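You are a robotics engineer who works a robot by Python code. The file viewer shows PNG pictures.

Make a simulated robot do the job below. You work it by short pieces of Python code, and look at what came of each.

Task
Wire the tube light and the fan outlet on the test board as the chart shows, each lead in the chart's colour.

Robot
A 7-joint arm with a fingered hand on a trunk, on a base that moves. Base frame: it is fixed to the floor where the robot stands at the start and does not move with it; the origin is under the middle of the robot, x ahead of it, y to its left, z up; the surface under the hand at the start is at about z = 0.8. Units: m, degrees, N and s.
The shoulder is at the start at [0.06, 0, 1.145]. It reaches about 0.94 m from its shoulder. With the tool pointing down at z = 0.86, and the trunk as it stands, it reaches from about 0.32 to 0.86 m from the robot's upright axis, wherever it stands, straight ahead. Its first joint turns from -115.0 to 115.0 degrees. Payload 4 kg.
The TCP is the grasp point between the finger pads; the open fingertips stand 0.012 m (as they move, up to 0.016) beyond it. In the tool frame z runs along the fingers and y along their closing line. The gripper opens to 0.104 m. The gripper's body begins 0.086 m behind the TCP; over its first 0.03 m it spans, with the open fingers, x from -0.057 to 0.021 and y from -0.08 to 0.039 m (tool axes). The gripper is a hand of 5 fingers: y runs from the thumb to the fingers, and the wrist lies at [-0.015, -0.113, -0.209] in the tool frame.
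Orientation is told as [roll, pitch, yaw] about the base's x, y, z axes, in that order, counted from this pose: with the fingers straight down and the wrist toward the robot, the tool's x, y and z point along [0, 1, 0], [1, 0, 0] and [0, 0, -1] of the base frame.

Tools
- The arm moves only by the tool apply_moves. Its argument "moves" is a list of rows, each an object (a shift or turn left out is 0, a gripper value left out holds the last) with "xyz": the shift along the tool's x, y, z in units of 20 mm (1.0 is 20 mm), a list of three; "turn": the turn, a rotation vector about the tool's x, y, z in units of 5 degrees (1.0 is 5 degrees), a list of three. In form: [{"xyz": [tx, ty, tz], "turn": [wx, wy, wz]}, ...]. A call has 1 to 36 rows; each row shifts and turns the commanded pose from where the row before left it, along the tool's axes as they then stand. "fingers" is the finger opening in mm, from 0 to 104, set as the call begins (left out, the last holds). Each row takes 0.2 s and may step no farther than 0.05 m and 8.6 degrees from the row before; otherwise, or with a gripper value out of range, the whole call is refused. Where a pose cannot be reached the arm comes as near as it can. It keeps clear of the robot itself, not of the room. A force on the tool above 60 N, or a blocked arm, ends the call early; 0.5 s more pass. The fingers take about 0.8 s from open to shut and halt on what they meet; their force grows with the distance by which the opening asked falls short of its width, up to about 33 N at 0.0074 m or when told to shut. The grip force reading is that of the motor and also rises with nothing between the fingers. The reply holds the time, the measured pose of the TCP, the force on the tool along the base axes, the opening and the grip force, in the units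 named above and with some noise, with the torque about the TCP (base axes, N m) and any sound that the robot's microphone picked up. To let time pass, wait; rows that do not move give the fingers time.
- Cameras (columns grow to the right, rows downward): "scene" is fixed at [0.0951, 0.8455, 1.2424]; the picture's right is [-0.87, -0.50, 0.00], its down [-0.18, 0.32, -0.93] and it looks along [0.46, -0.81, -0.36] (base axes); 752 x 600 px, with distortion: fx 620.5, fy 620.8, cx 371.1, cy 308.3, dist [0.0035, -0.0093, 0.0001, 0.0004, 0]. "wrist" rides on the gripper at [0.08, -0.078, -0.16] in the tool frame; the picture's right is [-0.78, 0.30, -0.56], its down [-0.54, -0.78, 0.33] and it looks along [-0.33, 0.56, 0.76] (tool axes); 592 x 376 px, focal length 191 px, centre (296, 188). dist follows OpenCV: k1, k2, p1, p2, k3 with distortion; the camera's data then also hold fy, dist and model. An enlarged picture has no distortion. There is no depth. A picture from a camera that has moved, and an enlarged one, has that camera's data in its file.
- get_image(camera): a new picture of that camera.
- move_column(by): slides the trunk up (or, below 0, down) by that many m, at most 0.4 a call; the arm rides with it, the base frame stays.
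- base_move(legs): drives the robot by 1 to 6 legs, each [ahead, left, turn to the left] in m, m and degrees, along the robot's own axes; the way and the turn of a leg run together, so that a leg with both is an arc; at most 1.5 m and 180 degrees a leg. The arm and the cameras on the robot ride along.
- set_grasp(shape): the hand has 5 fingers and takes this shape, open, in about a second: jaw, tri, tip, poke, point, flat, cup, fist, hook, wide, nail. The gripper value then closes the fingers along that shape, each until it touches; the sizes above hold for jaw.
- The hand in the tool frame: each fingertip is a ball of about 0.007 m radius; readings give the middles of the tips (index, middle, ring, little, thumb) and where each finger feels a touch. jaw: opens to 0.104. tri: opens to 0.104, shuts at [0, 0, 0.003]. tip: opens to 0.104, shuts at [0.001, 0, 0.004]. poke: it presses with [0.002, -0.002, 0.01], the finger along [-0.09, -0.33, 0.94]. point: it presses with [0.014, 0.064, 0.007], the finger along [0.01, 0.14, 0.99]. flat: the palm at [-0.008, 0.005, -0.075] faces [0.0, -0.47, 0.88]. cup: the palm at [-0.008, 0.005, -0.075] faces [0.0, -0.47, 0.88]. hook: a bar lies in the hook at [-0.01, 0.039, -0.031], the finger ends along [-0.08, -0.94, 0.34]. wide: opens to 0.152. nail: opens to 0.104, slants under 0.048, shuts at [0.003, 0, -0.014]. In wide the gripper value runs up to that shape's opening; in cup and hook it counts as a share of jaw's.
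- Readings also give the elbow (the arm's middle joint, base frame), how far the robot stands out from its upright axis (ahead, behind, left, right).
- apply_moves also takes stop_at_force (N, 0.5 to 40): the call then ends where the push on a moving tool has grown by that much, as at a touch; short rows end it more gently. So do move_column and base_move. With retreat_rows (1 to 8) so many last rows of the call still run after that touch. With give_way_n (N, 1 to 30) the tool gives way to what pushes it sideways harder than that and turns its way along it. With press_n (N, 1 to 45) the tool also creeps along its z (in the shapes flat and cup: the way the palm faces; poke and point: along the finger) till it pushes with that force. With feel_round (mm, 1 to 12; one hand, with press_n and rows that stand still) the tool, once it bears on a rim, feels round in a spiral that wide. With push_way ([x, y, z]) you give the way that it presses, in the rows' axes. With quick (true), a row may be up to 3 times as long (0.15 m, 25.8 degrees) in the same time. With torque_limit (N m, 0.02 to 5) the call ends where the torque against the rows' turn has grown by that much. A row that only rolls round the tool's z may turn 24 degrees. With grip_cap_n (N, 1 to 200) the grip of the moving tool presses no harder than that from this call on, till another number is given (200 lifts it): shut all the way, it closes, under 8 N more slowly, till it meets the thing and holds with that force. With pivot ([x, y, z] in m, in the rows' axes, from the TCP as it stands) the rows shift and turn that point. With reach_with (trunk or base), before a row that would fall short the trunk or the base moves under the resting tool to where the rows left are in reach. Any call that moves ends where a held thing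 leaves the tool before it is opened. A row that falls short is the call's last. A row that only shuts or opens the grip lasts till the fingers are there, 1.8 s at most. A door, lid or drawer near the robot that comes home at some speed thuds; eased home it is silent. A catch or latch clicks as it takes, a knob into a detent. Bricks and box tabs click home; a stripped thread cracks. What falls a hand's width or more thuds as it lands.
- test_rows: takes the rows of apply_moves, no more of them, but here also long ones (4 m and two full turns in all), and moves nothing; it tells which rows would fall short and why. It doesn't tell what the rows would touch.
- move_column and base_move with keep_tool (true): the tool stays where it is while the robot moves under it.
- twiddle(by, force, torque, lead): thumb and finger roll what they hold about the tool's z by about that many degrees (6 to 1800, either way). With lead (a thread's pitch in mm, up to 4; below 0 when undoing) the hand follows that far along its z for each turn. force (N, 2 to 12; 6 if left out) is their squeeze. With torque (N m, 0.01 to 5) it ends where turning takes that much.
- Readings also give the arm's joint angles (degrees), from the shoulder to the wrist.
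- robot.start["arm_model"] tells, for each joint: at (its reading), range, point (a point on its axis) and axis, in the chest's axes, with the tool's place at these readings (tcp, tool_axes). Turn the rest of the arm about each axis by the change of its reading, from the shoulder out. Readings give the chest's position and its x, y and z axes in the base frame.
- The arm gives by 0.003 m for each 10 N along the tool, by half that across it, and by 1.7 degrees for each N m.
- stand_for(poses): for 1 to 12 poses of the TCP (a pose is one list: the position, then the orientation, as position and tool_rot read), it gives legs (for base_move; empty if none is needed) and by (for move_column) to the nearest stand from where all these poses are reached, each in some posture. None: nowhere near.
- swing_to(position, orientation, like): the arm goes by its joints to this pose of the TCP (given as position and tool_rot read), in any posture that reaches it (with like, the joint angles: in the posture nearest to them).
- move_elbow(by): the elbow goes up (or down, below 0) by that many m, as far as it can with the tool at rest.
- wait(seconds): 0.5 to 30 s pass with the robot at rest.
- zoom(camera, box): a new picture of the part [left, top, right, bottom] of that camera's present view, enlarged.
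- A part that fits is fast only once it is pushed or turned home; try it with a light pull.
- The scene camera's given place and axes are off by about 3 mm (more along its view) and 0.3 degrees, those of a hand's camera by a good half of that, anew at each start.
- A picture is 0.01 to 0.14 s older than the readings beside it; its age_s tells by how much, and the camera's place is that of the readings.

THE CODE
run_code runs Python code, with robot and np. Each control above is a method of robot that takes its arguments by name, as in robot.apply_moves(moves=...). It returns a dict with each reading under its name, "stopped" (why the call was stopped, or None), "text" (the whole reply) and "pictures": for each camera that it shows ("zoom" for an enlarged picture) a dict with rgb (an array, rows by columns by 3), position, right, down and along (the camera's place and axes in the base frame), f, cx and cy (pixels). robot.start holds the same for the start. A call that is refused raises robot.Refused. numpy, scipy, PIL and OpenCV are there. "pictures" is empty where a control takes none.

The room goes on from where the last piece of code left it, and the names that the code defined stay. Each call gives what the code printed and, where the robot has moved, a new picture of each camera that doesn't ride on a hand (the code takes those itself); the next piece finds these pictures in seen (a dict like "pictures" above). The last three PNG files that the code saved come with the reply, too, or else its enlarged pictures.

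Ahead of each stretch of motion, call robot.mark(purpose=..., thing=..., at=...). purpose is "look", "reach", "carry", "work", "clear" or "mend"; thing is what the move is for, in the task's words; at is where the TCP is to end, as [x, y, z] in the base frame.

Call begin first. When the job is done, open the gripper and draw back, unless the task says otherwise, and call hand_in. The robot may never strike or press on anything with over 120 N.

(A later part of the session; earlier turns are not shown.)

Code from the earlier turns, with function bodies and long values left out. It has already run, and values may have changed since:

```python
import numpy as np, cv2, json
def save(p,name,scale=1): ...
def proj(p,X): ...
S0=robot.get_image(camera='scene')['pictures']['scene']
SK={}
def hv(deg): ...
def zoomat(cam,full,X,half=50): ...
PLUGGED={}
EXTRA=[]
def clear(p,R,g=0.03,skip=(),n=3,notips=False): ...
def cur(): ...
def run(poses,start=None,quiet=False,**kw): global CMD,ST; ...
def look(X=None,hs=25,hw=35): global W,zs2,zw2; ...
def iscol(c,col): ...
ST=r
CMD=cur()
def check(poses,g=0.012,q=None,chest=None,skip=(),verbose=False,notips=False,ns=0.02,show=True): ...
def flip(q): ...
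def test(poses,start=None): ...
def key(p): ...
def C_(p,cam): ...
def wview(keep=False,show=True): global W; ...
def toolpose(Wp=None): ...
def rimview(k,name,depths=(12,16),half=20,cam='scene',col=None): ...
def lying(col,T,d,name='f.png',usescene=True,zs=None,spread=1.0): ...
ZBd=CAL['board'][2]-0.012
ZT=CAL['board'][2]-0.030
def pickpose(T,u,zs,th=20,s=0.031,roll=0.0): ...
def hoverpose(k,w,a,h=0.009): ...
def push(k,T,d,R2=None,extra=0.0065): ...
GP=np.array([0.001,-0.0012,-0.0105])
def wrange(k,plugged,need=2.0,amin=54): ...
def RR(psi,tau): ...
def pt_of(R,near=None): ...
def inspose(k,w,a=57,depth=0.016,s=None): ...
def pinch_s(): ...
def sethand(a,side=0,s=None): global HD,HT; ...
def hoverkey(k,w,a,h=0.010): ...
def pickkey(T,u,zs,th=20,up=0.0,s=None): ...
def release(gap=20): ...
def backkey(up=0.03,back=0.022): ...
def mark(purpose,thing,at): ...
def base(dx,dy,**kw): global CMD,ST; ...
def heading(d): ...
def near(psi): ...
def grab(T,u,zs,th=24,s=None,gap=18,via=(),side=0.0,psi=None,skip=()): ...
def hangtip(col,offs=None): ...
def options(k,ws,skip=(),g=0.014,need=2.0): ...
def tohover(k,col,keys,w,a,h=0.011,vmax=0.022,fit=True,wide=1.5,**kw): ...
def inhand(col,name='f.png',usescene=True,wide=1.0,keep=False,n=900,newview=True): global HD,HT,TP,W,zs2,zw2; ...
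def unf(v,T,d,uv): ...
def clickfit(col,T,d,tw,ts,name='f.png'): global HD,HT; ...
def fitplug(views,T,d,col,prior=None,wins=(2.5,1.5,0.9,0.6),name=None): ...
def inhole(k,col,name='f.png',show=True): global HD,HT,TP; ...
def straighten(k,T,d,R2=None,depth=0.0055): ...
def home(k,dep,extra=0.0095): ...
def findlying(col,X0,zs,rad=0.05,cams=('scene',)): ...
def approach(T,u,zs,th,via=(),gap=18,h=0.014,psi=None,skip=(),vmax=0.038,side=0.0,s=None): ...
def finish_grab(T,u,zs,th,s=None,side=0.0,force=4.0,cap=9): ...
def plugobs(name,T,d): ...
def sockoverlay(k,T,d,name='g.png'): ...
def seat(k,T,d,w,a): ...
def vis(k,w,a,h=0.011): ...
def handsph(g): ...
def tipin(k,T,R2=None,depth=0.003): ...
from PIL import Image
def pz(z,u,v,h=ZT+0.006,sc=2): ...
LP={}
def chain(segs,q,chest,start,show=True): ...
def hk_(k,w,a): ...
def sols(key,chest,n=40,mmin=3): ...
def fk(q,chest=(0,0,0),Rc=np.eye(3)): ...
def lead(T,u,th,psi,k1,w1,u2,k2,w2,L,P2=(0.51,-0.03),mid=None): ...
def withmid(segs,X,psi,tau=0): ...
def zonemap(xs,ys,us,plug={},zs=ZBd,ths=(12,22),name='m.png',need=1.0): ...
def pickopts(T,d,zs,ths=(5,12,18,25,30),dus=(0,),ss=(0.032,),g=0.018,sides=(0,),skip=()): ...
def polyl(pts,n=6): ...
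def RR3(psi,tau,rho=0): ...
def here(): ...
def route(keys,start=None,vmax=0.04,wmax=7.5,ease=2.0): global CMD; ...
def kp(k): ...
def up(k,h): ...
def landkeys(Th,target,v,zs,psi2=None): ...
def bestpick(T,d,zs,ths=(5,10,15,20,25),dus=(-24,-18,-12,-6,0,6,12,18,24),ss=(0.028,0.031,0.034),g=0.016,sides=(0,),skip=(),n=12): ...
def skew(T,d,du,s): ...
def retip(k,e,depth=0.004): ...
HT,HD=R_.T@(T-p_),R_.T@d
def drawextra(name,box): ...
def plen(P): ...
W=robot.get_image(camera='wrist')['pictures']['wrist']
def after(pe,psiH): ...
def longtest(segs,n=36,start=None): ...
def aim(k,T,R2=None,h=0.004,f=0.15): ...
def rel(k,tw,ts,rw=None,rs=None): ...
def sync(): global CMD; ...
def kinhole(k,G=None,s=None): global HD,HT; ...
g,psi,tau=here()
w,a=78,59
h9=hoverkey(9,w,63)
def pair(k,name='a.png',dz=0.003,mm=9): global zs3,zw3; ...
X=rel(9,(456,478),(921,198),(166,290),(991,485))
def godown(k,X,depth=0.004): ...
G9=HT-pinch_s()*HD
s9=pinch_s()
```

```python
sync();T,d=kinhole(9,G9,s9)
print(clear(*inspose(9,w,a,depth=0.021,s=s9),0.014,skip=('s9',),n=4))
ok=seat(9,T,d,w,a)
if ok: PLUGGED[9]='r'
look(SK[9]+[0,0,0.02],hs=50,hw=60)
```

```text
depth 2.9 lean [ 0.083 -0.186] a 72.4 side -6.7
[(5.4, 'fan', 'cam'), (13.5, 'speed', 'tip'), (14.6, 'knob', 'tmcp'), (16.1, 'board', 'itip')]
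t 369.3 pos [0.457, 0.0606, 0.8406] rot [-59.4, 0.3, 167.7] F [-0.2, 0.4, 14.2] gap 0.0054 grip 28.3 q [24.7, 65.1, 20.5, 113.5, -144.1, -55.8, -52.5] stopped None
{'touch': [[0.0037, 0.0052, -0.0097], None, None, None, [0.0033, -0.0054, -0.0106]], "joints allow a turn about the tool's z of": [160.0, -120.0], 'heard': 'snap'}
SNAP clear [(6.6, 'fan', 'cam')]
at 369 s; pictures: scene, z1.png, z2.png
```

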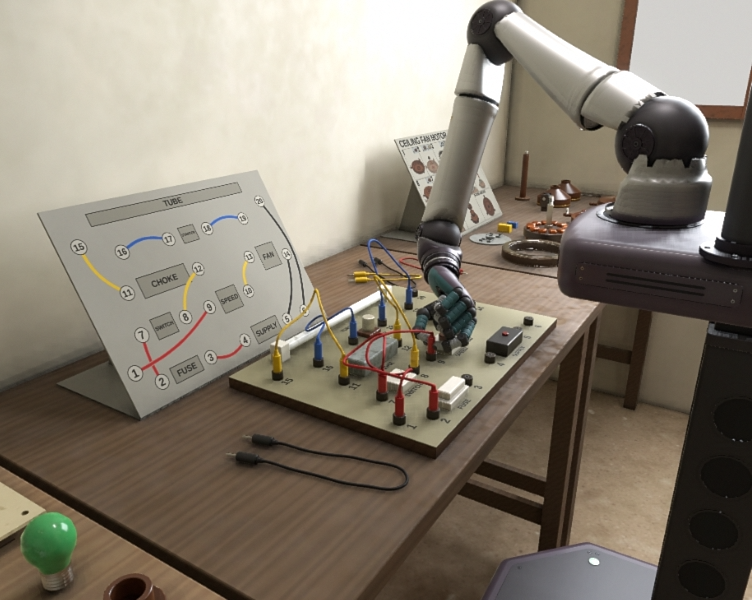

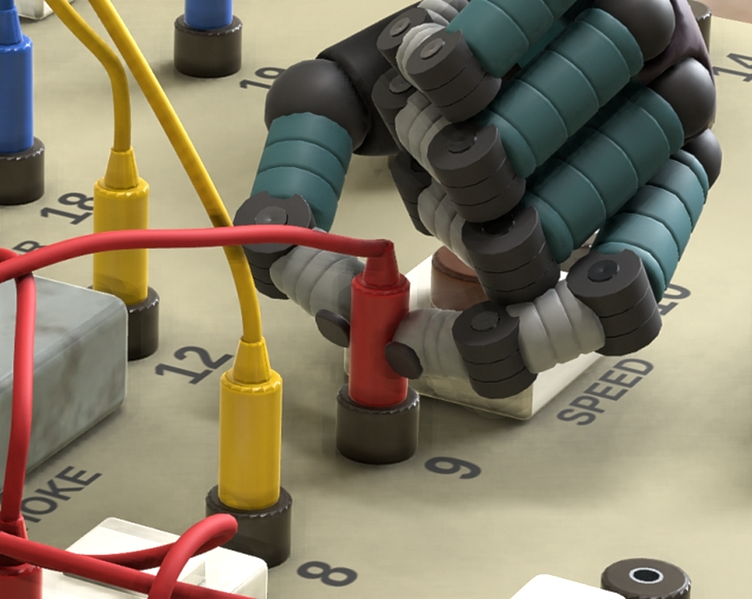

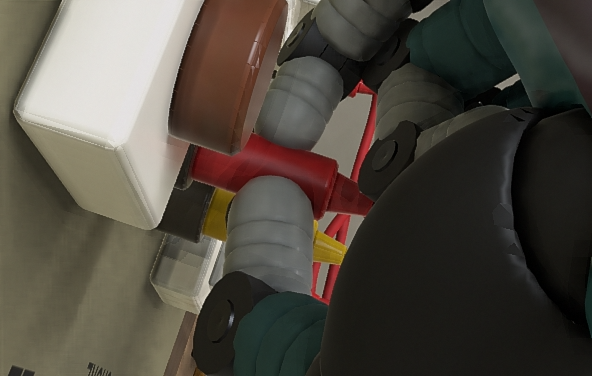

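```python
EXTRA.append(('r19',polyl([[0.456,0.049,0.866],[0.456,0.12,0.895],[0.452,0.20,0.915],[0.452,0.25,0.89],[0.435,0.225,0.872],[0.42,0.195,0.875],[0.413,0.236,0.87]]),0.003))
drawextra('a.png',[300,280,500,440])
EXTRA[:]=[e for e in EXTRA if e[0]!='rRff']
T1,d1=LP['rRff'];u=heading(d1);g,psi,tau=here();pk=pickkey(T1,u,ZT,15,s=0.033)
pickopts(T1,d1,ZT,ths=(15,),ss=(0.033,))
via=[backkey(0.014,0.03),(np.array([0.45,-0.02,0.91]),163,-50),(np.array([0.49,-0.20,0.935]),125,-25),(np.array([0.585,-0.38,0.89]),85,5)]
qn=np.array(ST['joint angles']);ch=np.array(ST['chest position'])
lift=[up(pk,0.03),(np.array([0.61,-0.41,0.96]),75,-5),(np.array([0.60,-0.38,1.10]),78,-28),(np.array([0.56,-0.17,1.14]),80,-38)]
_,_,q1,st1=chain([('pick',via+[up(pk,0.044),pk]),('lift',lift)],qn,ch,CMD);longtest([('pick',via+[up(pk,0.044),pk]),('lift',lift)])
sethand(80,0,0.034);h3=hoverkey(3,-65,66);p2=pickkey(np.array([0.425,-0.16,0]),280,ZBd,15);h4=hoverkey(4,85,64)
for bx in(-0.04,0.0):
    sh=np.array([bx-ch[0],0,0]);print(bx)
    chain([('land',[(np.array([0.375,-0.17,1.09]),78,-38),(np.array([0.37,-0.11,1.02]),68,-42),(np.array([0.372,0.03,0.94]),40,-55),up(h3,0.03),h3]),('pick',[up(h3,0.03),(np.array([0.375,0.06,0.95]),50,-35),(np.array([0.41,-0.06,0.94]),120,-5),up((p2[0],190,15),0.05),(p2[0],190,15)]),('in4',[up((p2[0],190,15),0.04),(np.array([0.39,-0.04,0.92]),180,-30),up(h4,0.03),h4])],q1,ch+sh,(st1[0]+sh,st1[1]))
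```

```text
s 0.033 du 0 side 0 th 15 [(-9.8, 'rRfn', 'idip'), (107.4, 'kRr', 'lmcp'), (130.1, 'ring', 'tip')]
   pick 18 err 0.000 margin 17 j5 dq 11 [  39.   82.  -16.   44. -139.  -89.   53.]
   lift 13 err 0.000 margin 16 j2 dq 9 [  31.   -2.   -2.  124. -119.  -59.   19.]
every row is in reach [('pick', 20), ('lift', 35)]
-0.04
   land 11 err 0.000 margin 2 j4 dq 42 [-43.  63.  17. 111.  78. -84. -86.]
   pick 27 err 0.000 margin 12 j6 dq 19 [  29.   84.   59.   84.  -66.   98. -137.]
   in4 13 err 0.000 margin 2 j7 dq 5 [  56.  110.   80.   92.  -40.   83. -170.]
0.0
   land 12 err 0.049 margin 0 j4 dq 42 [-43.  65.  23. 114.  79. -91. -83.]
   pick 27 err 0.000 margin 8 j4 dq 20 [  32.   83.   59.   93.  -66.   95. -132.]
   in4 13 err 0.000 margin 4 j7 dq 6 [  62.  111.   78.  100.  -43.   81. -168.]
at 369 s; pictures: scene, a.png
```

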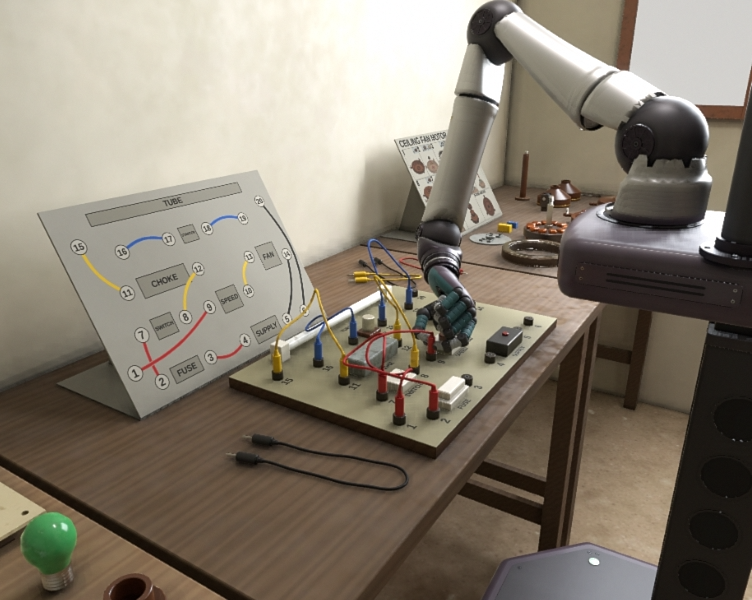

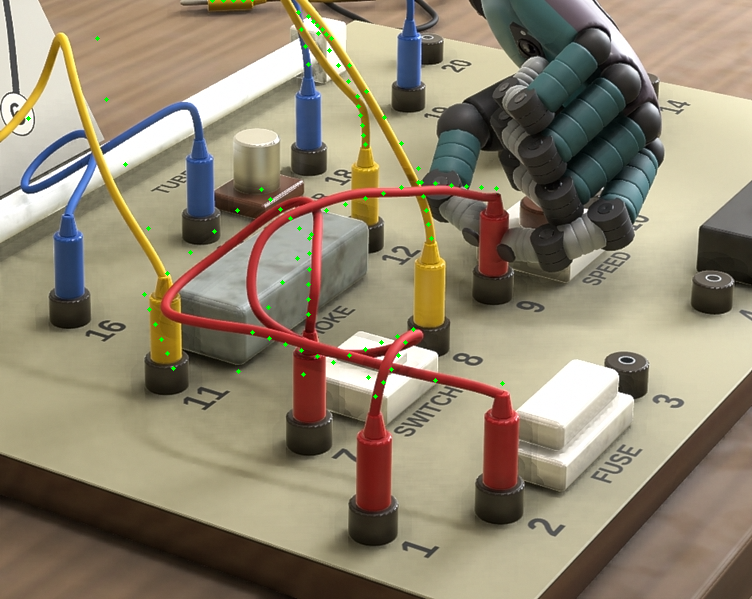

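```python
mark('clear','red lead 1-9',kp(via[0])[0]);release(18);via[0]=backkey(0.016,0.028)
mark('reach','red lead for 3-4',kp(pk)[0])
r=approach(T1,u,ZT,15,via=via,side=-0.002,s=0.033,h=0.017,skip=('P9',))
if r: wview();T1,d1=lying('r',T1,d1,usescene=False,zs=ZT,spread=1.5)
```

```text
rows 20 ik err 0.0002 margin 17 q end [  38.   80.  -16.   46. -139.  -90.   53.] clear (5.3, 'rRfn', 'idip', 19) arm 0.039
every row is in reach
t 375.7 pos [0.6094, -0.42, 0.8103] rot [14.8, -0.2, 72.7] F [0.4, 0.7, 1.1] gap 0.0178 grip 0.1 q [39.0, 79.6, -15.7, 46.3, -139.1, -89.6, 52.7] stopped None
{"joints allow a turn about the tool's z of": [140.0, -40.0]}
  off mm [-1.5312  0.1957 -0.1738] deg [ 0.13 -0.25 -0.21]
rings [13, 14, 20] corr [-0.64 -0.39 -0.84  1.18 -0.72 -0.25] max res 0.6
scores [np.float64(35.7), np.float64(35.7), np.float64(35.7), np.float64(35.7), np.float64(35.7)]
tip [ 0.5817 -0.4098  0.8062] u 161.0 slope -0.0 at30 [ 0.6101 -0.4196  0.8062]
at 376 s; pictures: scene, f.png
```

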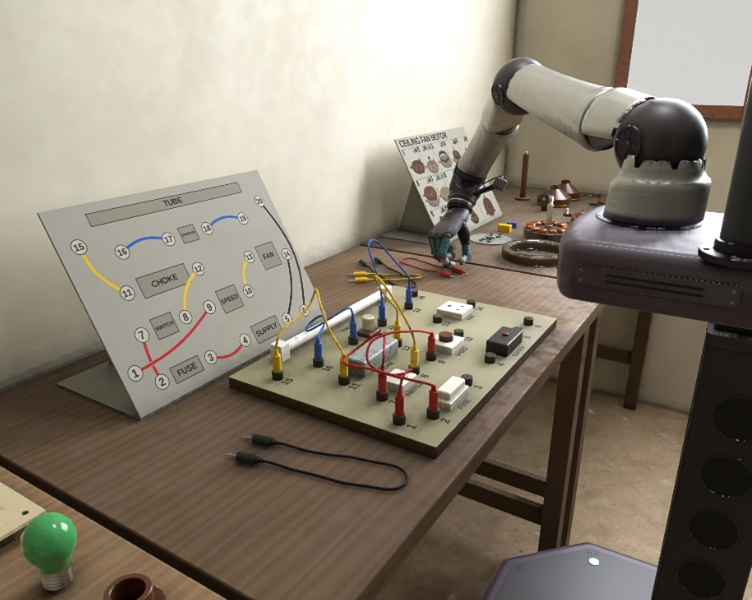

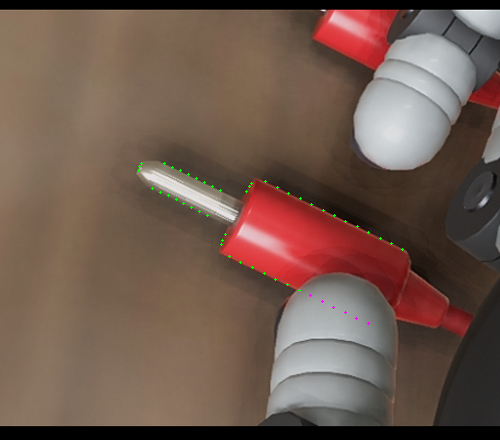

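```python
ok=finish_grab(T1,heading(d1),ZT,15,s=0.033,side=-0.002,force=5);print(ok)
look(hs=35,hw=70)
zonemap(np.arange(0.34,0.52,0.005),np.arange(-0.24,0.0,0.005),list(range(230,350,10)),{3:'r'},ths=(0,10,20))
```

```text
pads over surface 6.4 mm None [[-0.0012, 0.0144, -0.0066], None, None, None, [-0.002, -0.0191, -0.0075]]
gap 0.0069 grip 4.3 F [0.3, -0.1, 3.3] touch [[0.0019, 0.0058, -0.0122], None, None, None, [0.0034, -0.007, -0.0147]]
True
u 230 area cm2 106 best (0.430,-0.215) tol 30 mm
u 240 area cm2 106 best (0.365,-0.215) tol 30 mm
u 250 area cm2 105 best (0.365,-0.215) tol 30 mm
u 260 area cm2 106 best (0.365,-0.215) tol 30 mm
u 270 area cm2 115 best (0.395,-0.210) tol 30 mm
u 280 area cm2 120 best (0.400,-0.210) tol 35 mm
u 290 area cm2 124 best (0.400,-0.210) tol 32 mm
u 300 area cm2 128 best (0.405,-0.210) tol 35 mm
u 310 area cm2 130 best (0.405,-0.210) tol 35 mm
u 320 area cm2 133 best (0.405,-0.210) tol 35 mm
u 330 area cm2 131 best (0.410,-0.205) tol 35 mm
u 340 area cm2 132 best (0.415,-0.205) tol 38 mm
at 379 s; pictures: scene, z1.png, z2.png, m.png
```

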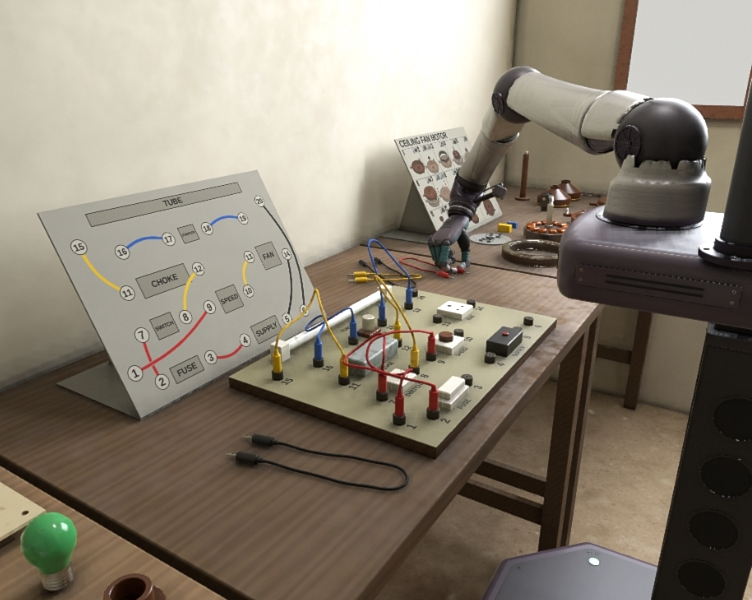

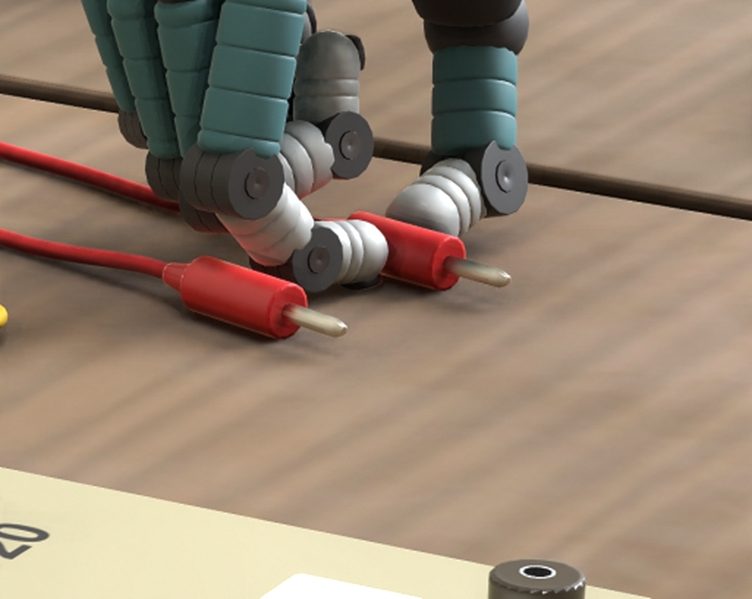

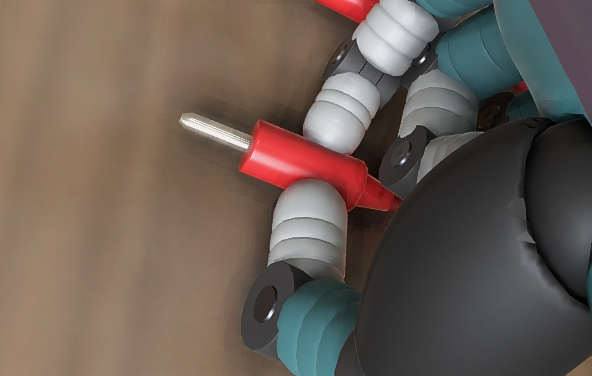

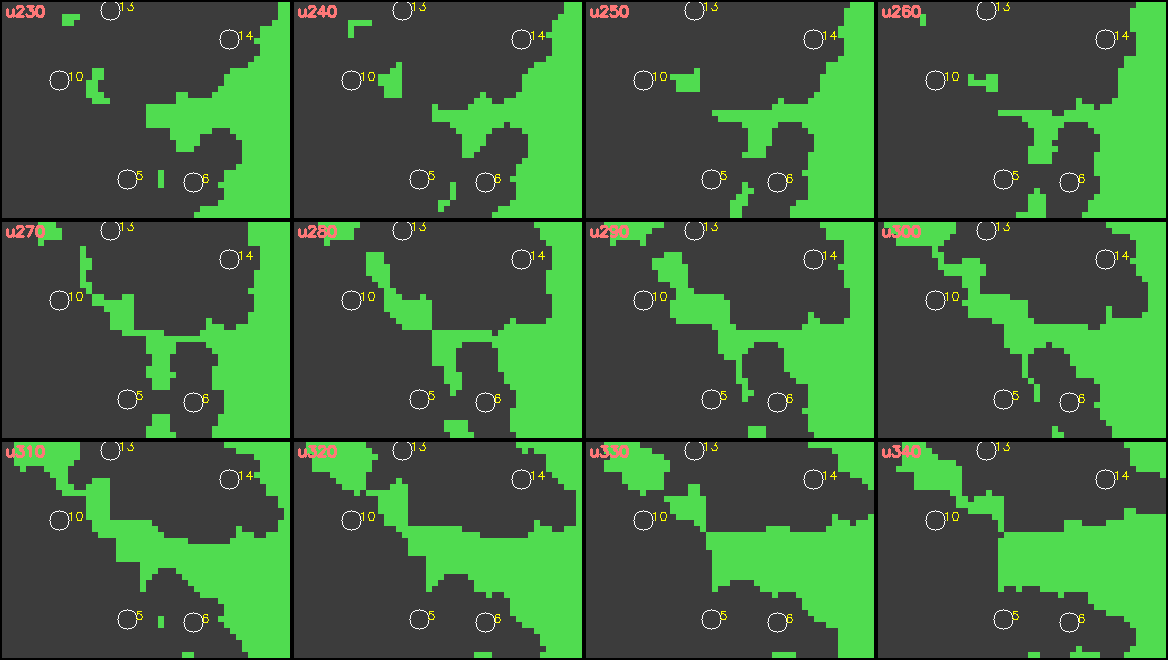

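```python
EXTRA[:]=[e for e in EXTRA if e[0]!='rRfn']
g,psi,tau=here();qn=np.array(ST['joint angles']);ch=np.array(ST['chest position'])
p2=pickkey(np.array([0.424,-0.17,0]),290,ZBd,12)
def ch34(psiH):
    off=0.058*hv(psiH-90+15);gH=np.array([0.424,-0.177,1.09])-off
    return gH,[('land',[(gH,psiH,-36),(gH+[-0.013,0.05,-0.07],psiH-5,-40),(np.array([0.378,0.02,0.94]),42,-55),up(h3,0.03),h3]),('pick',[up(h3,0.03),(np.array([0.375,0.06,0.95]),50,-35),(np.array([0.41,-0.06,0.94]),125,-5),up((p2[0],200,12),0.05),(p2[0],200,12)]),('in4',[up((p2[0],200,12),0.04),(np.array([0.39,-0.04,0.92]),185,-30),up(h4,0.03),h4])]
for bx,by in((-0.06,-0.1),(-0.10,-0.1),(-0.05,0.0),(-0.05,0.08),(-0.10,0.0)):
  for psiH in(60,85):
    sh=np.array([bx-ch[0],by-ch[1],0]);gH,segs=ch34(psiH)
    lift=[(g+[0,0,0.03],psi,tau),(np.array([0.61,-0.41,0.96]),psi,-5),(np.array([0.59,-0.385,1.10]),psi,-28),(gH-sh+[0,0,0.06],psiH,-36)]
    _,o1,q1,st1=chain([('lift',lift)],qn,ch,CMD,False)
    _,o2,q2,_=chain(segs,q1,ch+sh,(st1[0]+sh,st1[1]),False);print(bx,by,psiH,o1,o2,np.round(q2))
```

```text
-0.06 -0.1 60 ['lift m8(j2)'] ['land m4(j4)', 'pick m10(j6)', 'in4 m1(j7)'] [  53.  109.   81.   88.  -39.   85. -171.]
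-0.06 -0.1 85 ['lift m20(j2)'] ['land m5(j4)', 'pick m12(j6)', 'in4 m0(j7)'] [  53.  108.   80.   88.  -38.   84. -172.]
-0.1 -0.1 60 ['lift m14(j2)'] ['land m11(j4)', 'pick m8(j6)', 'in4 m0(j7)'] [  48.  110.   85.   78.  -39.   89. -172.]
-0.1 -0.1 85 ['lift m25(j2)'] ['land m12(j4)', 'pick m10(j6)', 'in4 m0(j7)'] [  48.  110.   85.   78.  -39.   89. -172.]
-0.05 0.0 60 ['lift m16(j2)'] ['land m3(j4)', 'pick m4(j6)', 'in4 m0(j7)'] [  64.  114.   88.   85.  -46.  101. -172.]
-0.05 0.0 85 ['lift m25(j6)'] ['land m3(j4)', 'pick m7(j6)', 'in4 m0(j7)'] [  64.  114.   88.   85.  -46.  101. -172.]
-0.05 0.08 60 ['lift m25(j6)'] ['land m5(j4)', 'pick m0(j5)', 'in4 m0(j5)'] [  13.   72.  -22.   77. -139. -107.  -70.]
-0.05 0.08 85 ['lift m25(j6)'] ['land m5(j4)', 'pick m2(j6)', 'in4 m0(j7) E9'] [  68.  119.   98.   77.  -53.  115. -172.]
-0.1 0.0 60 ['lift m22(j2)'] ['land m11(j4)', 'pick m2(j6)', 'in4 m0(j7)'] [  55.  116.   96.   73.  -49.  106. -172.]
-0.1 0.0 85 ['lift m25(j6)'] ['land m12(j4)', 'pick m5(j6)', 'in4 m0(j7)'] [  55.  116.   96.   73.  -49.  106. -172.]
at 379 s; pictures: none, as the robot has not moved
```

```python
psiH=80;gH,segs=ch34(psiH);sh=np.array([-0.09-ch[0],0,0])
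lift=[(g+[0,0,0.03],psi,tau),(np.array([0.61,-0.41,0.96]),psi,-5),(np.array([0.592,-0.385,1.105]),psi+3,-28),(gH-sh+[0,-0.005,0.06],psiH,-36)]
poses=route(lift,vmax=0.032,ease=3);check(poses,ns=0);mark('carry','red lead for 3-4',poses[-1][0]+sh)
if test(poses):
    r=run(poses,grip_cap_n=11)
    if not r['stopped']:
        base(sh[0],0);Th=hangtip('r',offs=[0.424,-0.18,0.90])
```

```text
rows 19 ik err 0.0001 margin 21 q end [  30.    3.   -3.  116. -122.  -60.   25.] clear (5.2, 'table', 'ttip', 0) arm 0.143
every row is in reach
t 384.0 pos [0.5967, -0.1877, 1.1426] rot [-36.2, -0.3, 79.8] F [0.2, -0.4, -0.2] gap 0.0055 grip 4.9 q [28.9, 3.6, -4.7, 116.3, -121.4, -61.1, 23.4] stopped None
{'touch': [[0.0019, 0.0045, -0.0111], None, None, None, [0.0023, -0.0075, -0.0109]], "joints allow a turn about the tool's z of": [360.0, -60.0]}
  off mm [-2.7038 -0.6145  0.5069] deg [ 0.26 -0.25 -0.2 ]
t 386.2 pos [0.3715, -0.1889, 1.1424] rot [-36.3, -0.4, 79.7] F [-0.2, -0.3, 0.0] gap 0.0055 grip 4.9 q [28.8, 3.5, -4.7, 116.3, -121.4, -61.0, 23.5] stopped None
{'touch': [[0.0013, 0.0045, -0.0099], None, None, None, [0.0033, -0.0065, -0.0118]]}
[-0.0901, -0.0998, 0.0] [-0.0904, -0.1029, 1.1449]
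hang guess [ 0.474 -0.184  0.89 ] 11.0
Traceback (most recent call last):
  File "code72", line 14, in hangtip
    X=G[sc.argmax()];print('hang guess',X,round(sc.max(),1));T,d=hanging(col,X,'h.png');print('hanging tip',T,d,'from pinch',T-g);return T
                                                                 ~~~~~~~^^^^^^^^^^^^^^^
  File "code45", line 13, in hanging
    return bestfit([b,a],coarse([b,a],X,DOWN,col,cands)[:2],col,None,name)
  File "code42", line 17, in bestfit
    T,d=fitplug(views,T,d,col,prior=prior);out.append((plugscore(views,imgs,T,d,col,0.6),T,d))
        ~~~~~~~^^^^^^^^^^^^^^^^^^^^^^^^^^^
  File "code77", line 9, in fitplug
    ppm=v['f']/((T-v['position'])@v['along'])/1000;t=np.arange(-w*ppm,w*ppm+.1,.25)
                                                     ~~~~~~~~~^^^^^^^^^^^^^^^^^^^^^
ValueError: arange: cannot compute length
at 388 s; pictures: scene, 1366_zoom.png, 1368_zoom.png, 1369_zoom.png
```

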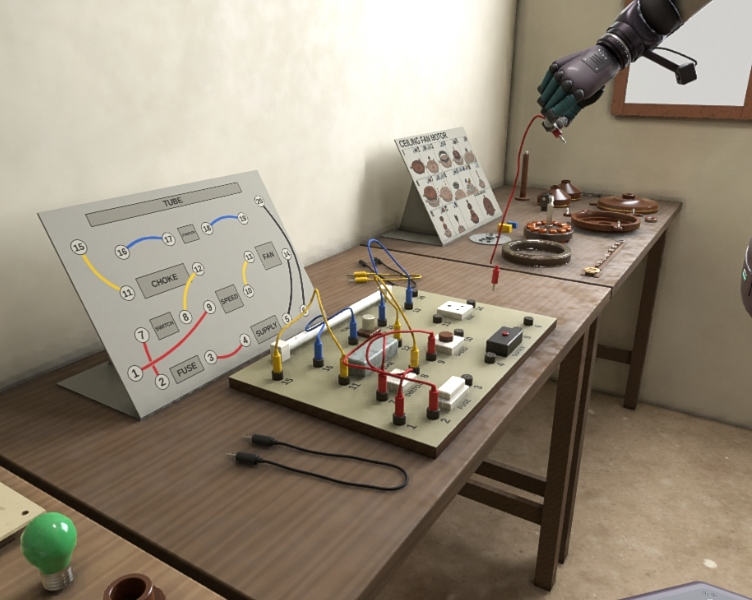

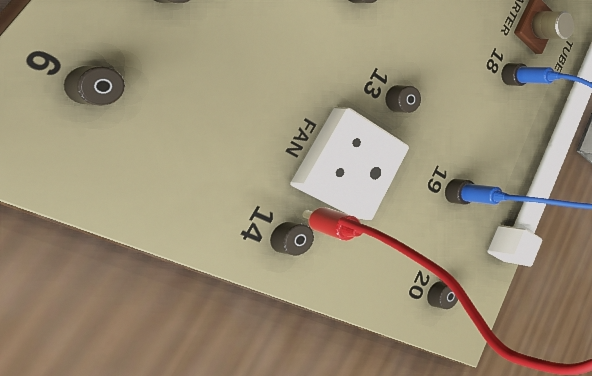

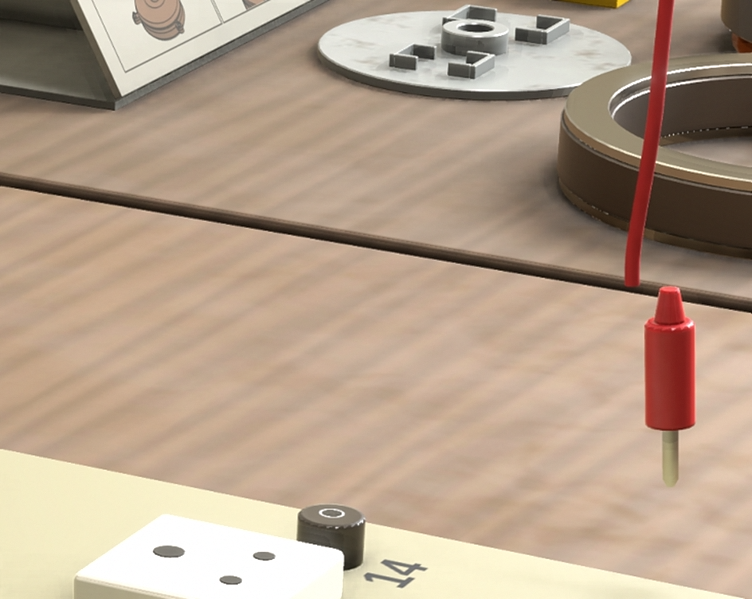

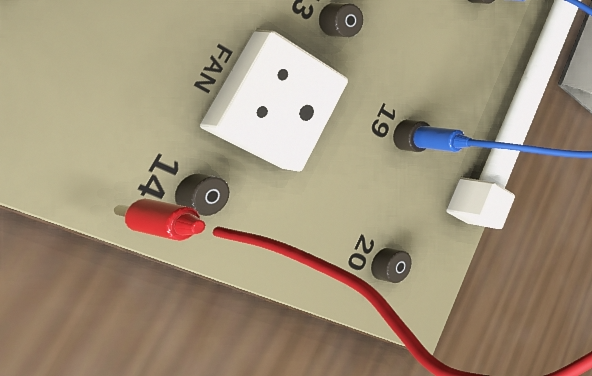

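```python
ST=robot.wait(seconds=2.0)
for i in range(3):
    z=zoomat('scene',S0,[0.43,-0.18,0.90],half=50);m=iscol(z['rgb'].astype(float),'r');m[:250]=0;yy_,xx_=np.nonzero(m);print(xx_.mean().round(1),yy_.max())
Th=hangtip('r',offs=[0.43,-0.185,0.90])
```

```text
455.6 447
455.6 447
455.6 447
hang guess [ 0.414 -0.195  0.878] 17.1
scores [np.float64(52.5), np.float64(53.5)]
hanging tip [ 0.4128 -0.1938  0.8473] [-0.0686  0.0545 -0.9962] from pinch [ 0.0484 -0.005  -0.303 ]
at 392 s; pictures: scene, h.png
```

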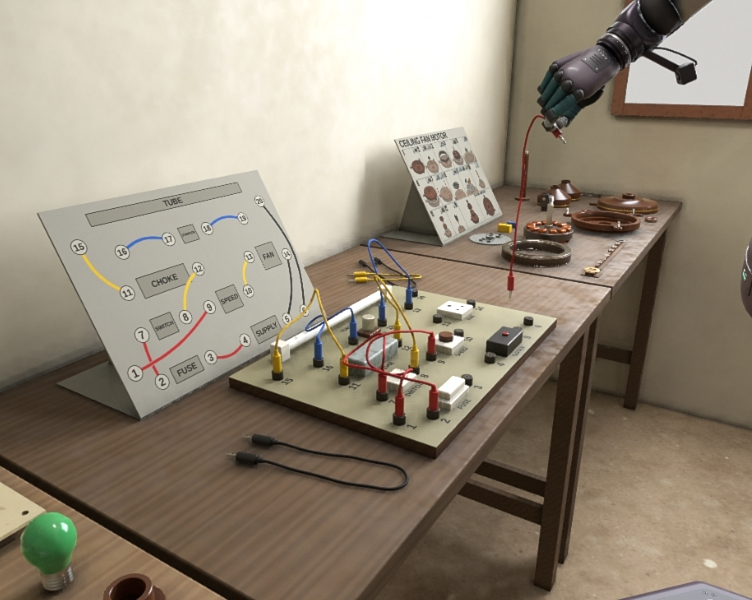

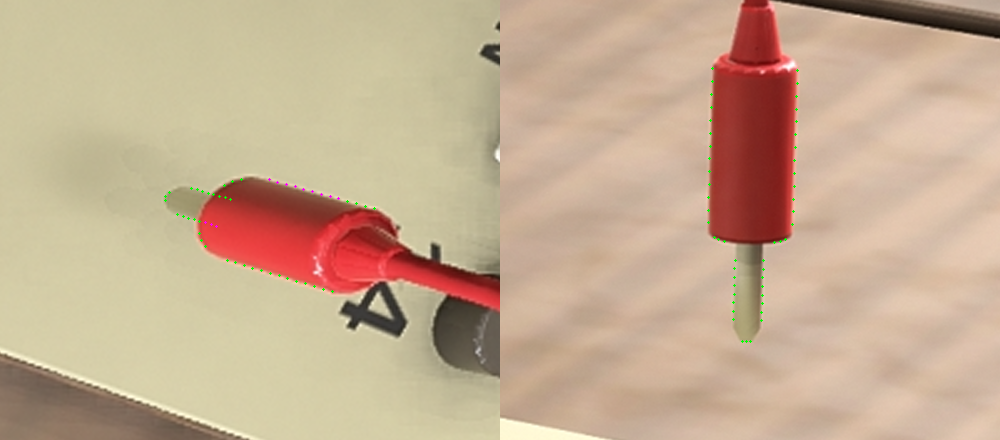

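```python
sethand(80,0,0.034);options(3,[-75,-70,-65,-60,-55]);print([(w_,vis(3,w_,66)) for w_ in(-70,-65,-60)])
w,a=-63,68
lk=landkeys(Th,[0.425,-0.186],108,ZBd,psi2=72)
hk=hoverkey(3,w,67);mark('carry','red plug for socket 3',kp(hk)[0])
T,d=tohover(3,'r',lk+[(np.array([0.378,0.0,0.94]),45,-54)],w,67,h=0.010,vmax=0.024)
save(zoomat('scene',S0,[0.42,-0.06,0.85],half=75),'a.png')
```

```text
3 w -75 final a 68 (2.1, 'P2', 'back1') tip-in a 74 (3.5, 'P2', 'back1')
3 w -70 final a 72 (2.3, 'fuse', 'imcp') tip-in a 77 (3.1, 'P2', 'back1')
3 w -65 final a 72 (2.3, 'fuse', 'imcp') tip-in a 78 (6.7, 'P2', 'back1')
3 w -60 final a 70 (2.4, 'fuse', 'idip') tip-in a 78 (8.9, 'P2', 'imcp')
3 w -55 final a None (0.5, 'fuse', 'idip') tip-in a 78 (9.6, 'P2', 'imcp')
[(-70, (np.float64(5.4), 'back2')), (-65, (np.float64(5.9), 'back2')), (-60, (np.float64(7.9), 'back1'))]
rows 20 ik err 0.0002 margin 11 q end [-47.  63.   7. 106.  77. -75. -89.] clear (22.4, 'P2', 'imcp', 19) arm 0.139
every row is in reach
t 396.7 pos [0.3869, 0.0839, 0.8702] rot [-67.0, -0.1, 26.9] F [0.6, 1.1, 0.2] gap 0.0052 grip 5.2 q [-46.3, 62.0, 7.0, 106.9, 76.4, -74.9, -88.6] stopped None
{'touch': [[0.0019, 0.0043, -0.0106], None, None, None, [0.0016, -0.0068, -0.0092]], "joints allow a turn about the tool's z of": [310.0, -60.0]}
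  off mm [0.0754 1.502  0.0321] deg [ 0.05 -0.09 -0.1 ]
rings [] corr [0. 0. 0. 0. 0. 0.] max res 0.0
scores [np.float64(21.9), np.float64(21.8), np.float64(21.8), np.float64(21.7), np.float64(21.7)]
a 76.7 side 0.5 s 33.2 axis off pinch [-0.4 -1.1  1.8]
tip-socket [ 1.2107 -2.8781 11.2561] [-0.067   0.1525 -0.986 ]
at 400 s; pictures: scene, f.png, a.png
```

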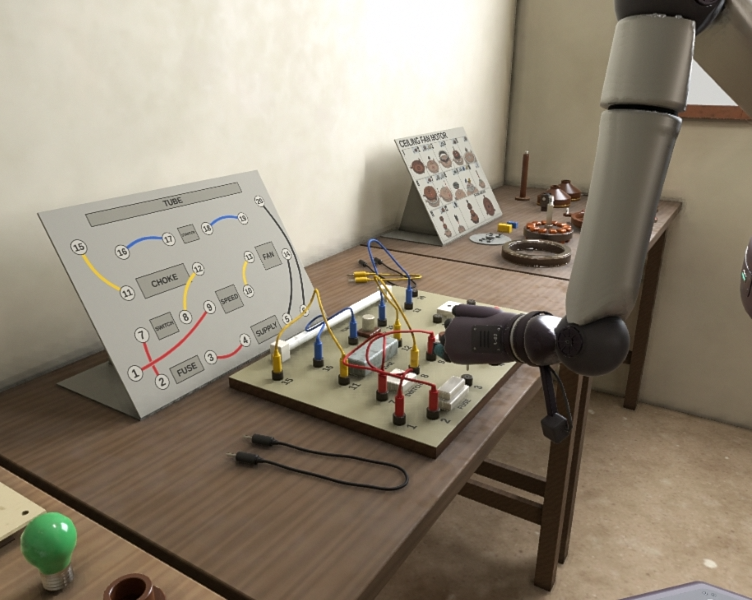

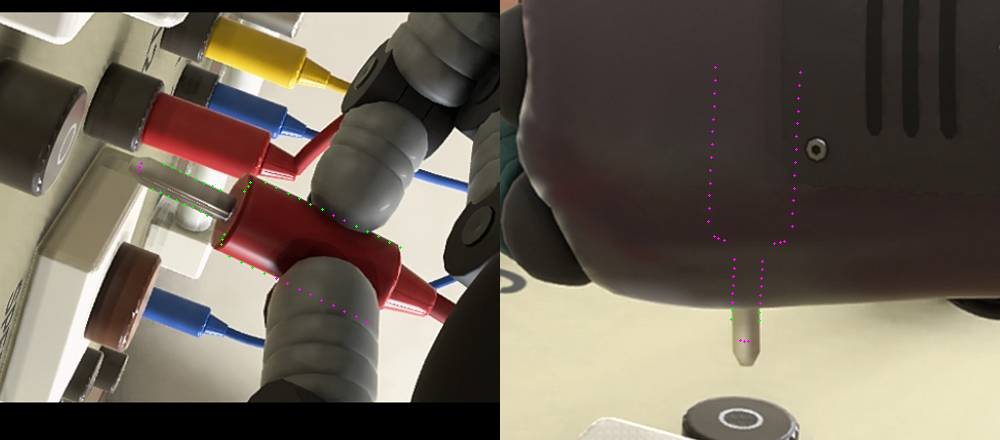

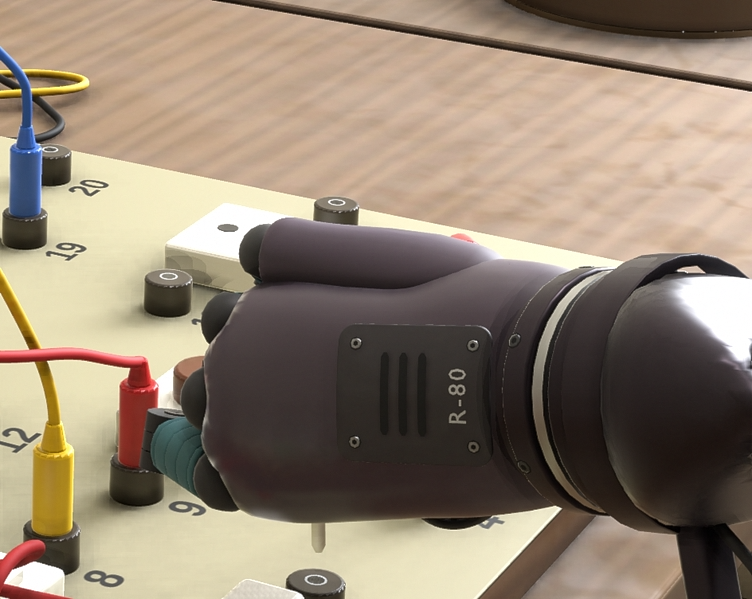

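```python
pair(3,dz=0.0045)
Image.fromarray(W['rgb']).resize((1184,752),Image.LANCZOS).save('b.png')
```

```text
ring expected at [172. 270.] [983. 482.]
at 403 s; pictures: a.png, b.png
```

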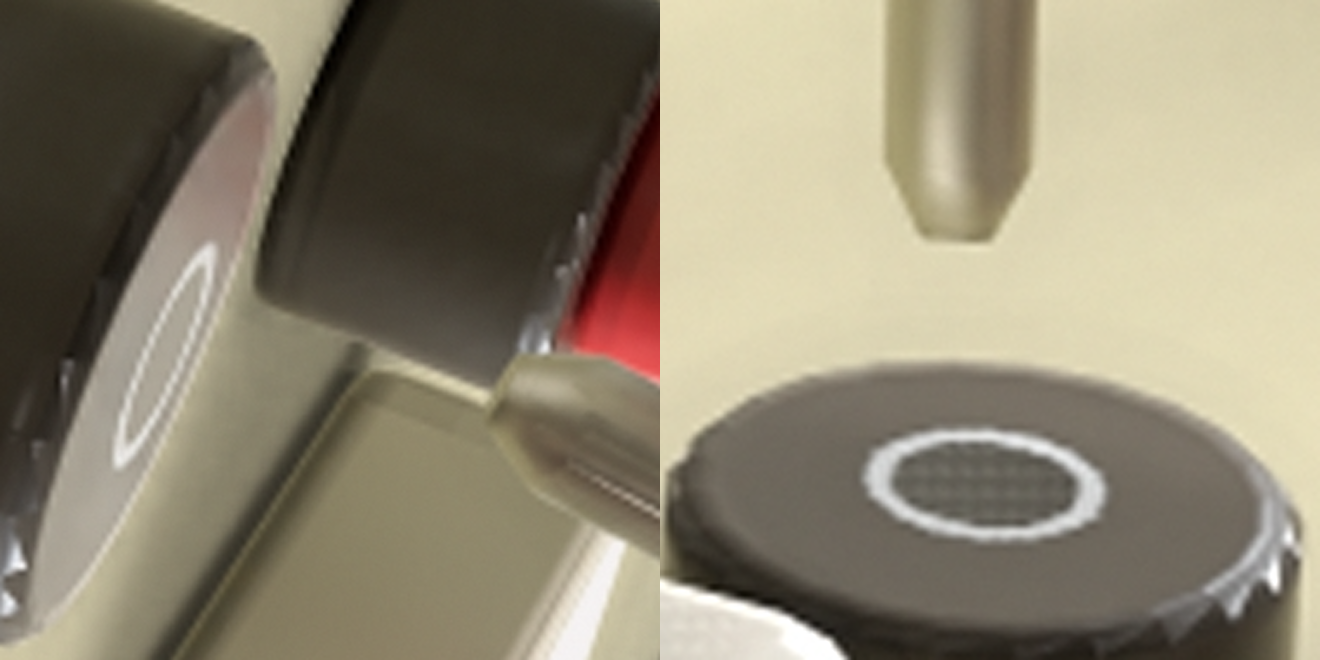

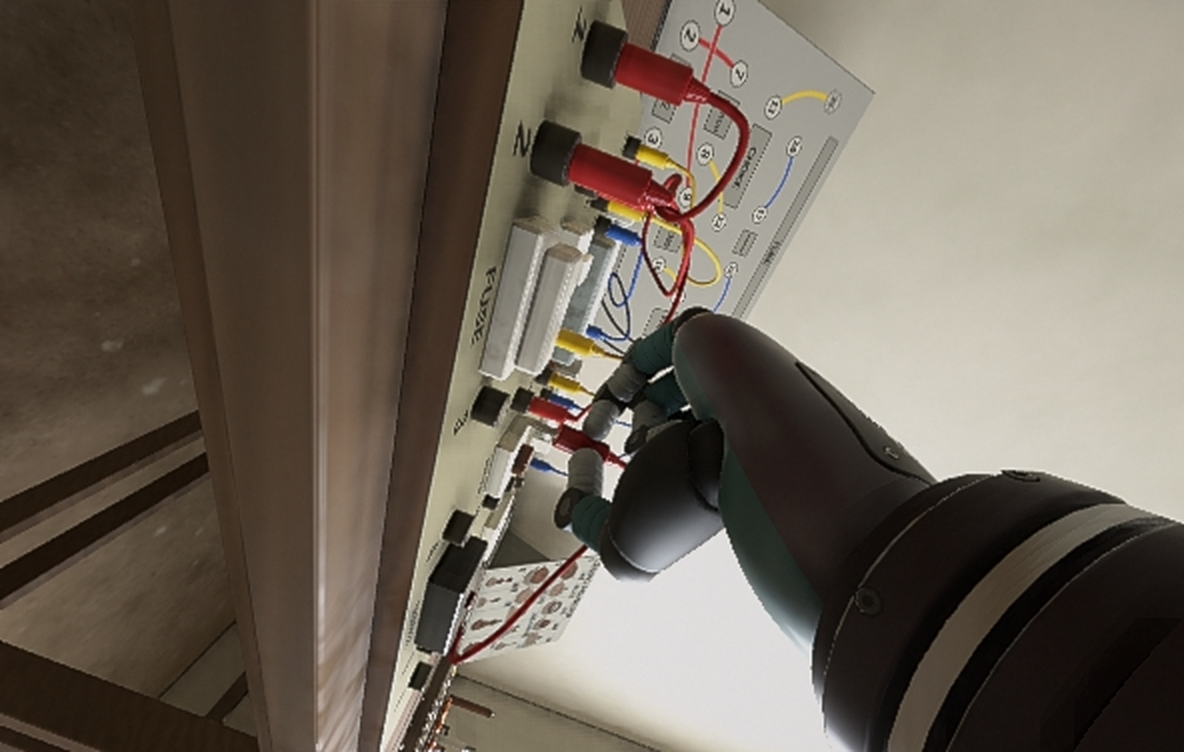

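```python
X=rel(3,(501,392),(958,238),(166,354),(985,485))
p_,R_=cur();g_=p_+R_@GP;s3=np.linalg.norm(X-g_);HD=R_.T@(X-g_)/s3;HT=GP+s3*HD;print('s',s3,'a',np.degrees(np.arctan2(HD[0],HD[2])),np.degrees(np.arcsin(HD[1])))
mark('work','red plug into socket 3',inspose(3,w,a,s=s3)[0])
if np.linalg.norm((X-SK[3])[:2])<0.006:
    r=godown(3,X,0.0035);wview(show=False);pair(3)
```

```text
tip-socket [0.0797 2.7982 8.656 ] miss [0.0745 0.0745]
s 0.035611679806571234 a 81.30827414621145 0.8120126329701214
t 404.3 pos [0.3868, 0.0802, 0.8583] rot [-67.1, 0.0, 26.9] F [0.5, 0.5, -0.2] gap 0.0046 grip 5.1 q [-46.3, 64.1, 6.6, 106.2, 75.6, -75.0, -87.1] stopped None
{'touch': [[0.0025, 0.0045, -0.0094], None, None, None, [0.0007, -0.0069, -0.0076]], "joints allow a turn about the tool's z of": [310.0, -60.0]}
  off mm [0.0551 0.6002 0.2881] deg [-0.09 -0.05 -0.1 ]
ring expected at [226. 291.] [987. 433.]
at 405 s; pictures: scene, a.png
```

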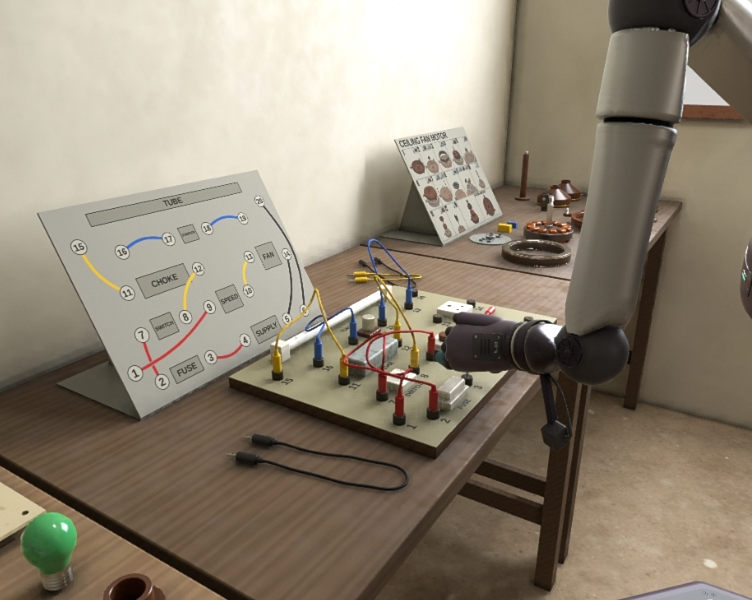

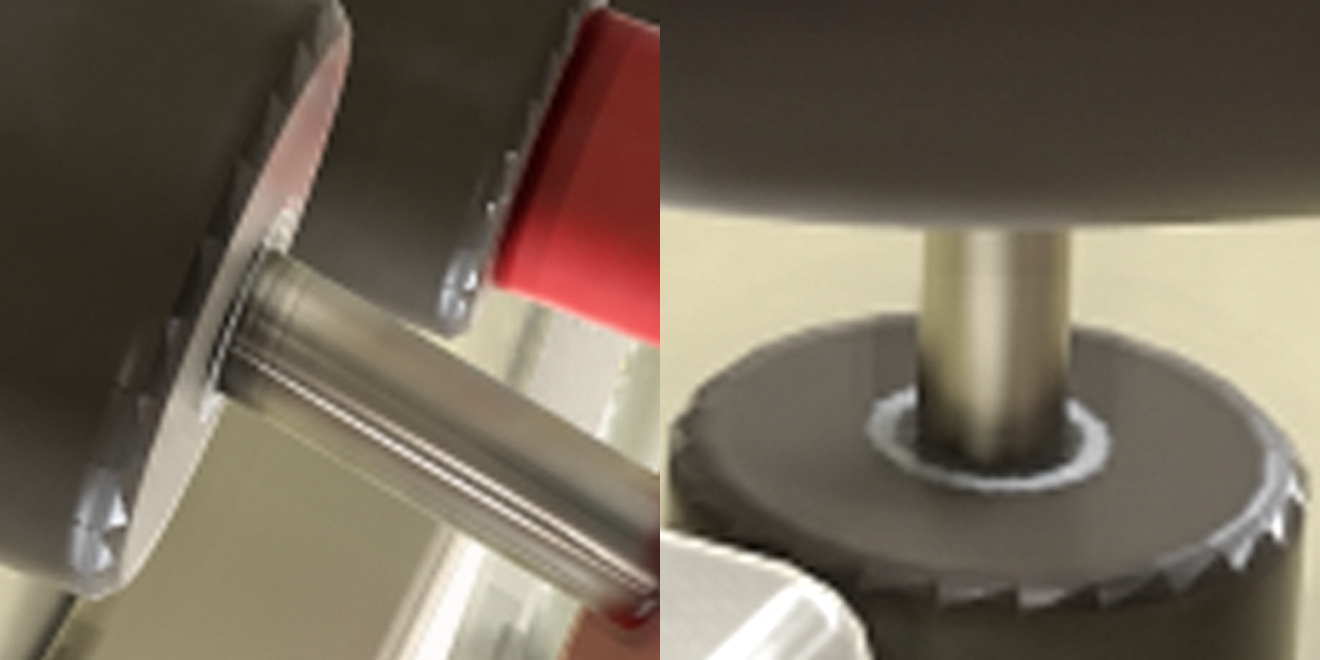

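```python
sync();T,d=kinhole(3,GP+[0,0,0.0018],s3)
print(clear(*inspose(3,w,a,depth=0.021,s=s3),0.014,skip=('s3',),n=3))
ok=seat(3,T,d,w,a)
if ok: PLUGGED[3]='r'
look(SK[3]+[0,0,0.02],hs=50,hw=60)
save(zoomat('scene',S0,[0.42,-0.14,0.83],half=45),'a.png')
```

```text
depth 2.9 lean [-0.129  0.322] a 87.3 side 1.7
[(4.3, 'fuse', 'idip'), (9.6, 'P2', 'back1'), (15.6, 'r72', 'back1')]
t 409.6 pos [0.3835, 0.0915, 0.8422] rot [-68.2, -0.4, 26.9] F [0.0, 1.3, 12.9] gap 0.0027 grip 27.8 q [-47.8, 67.8, 6.9, 102.8, 76.7, -76.7, -87.3] stopped None
{'touch': [[-0.001, 0.0044, -0.0068], None, None, None, [-0.0027, -0.0067, -0.0069]], "joints allow a turn about the tool's z of": [310.0, -60.0], 'heard': 'snap'}
SNAP clear [(3.2, 'fuse', 'idip')]
at 410 s; pictures: scene, z1.png, z2.png, a.png
```

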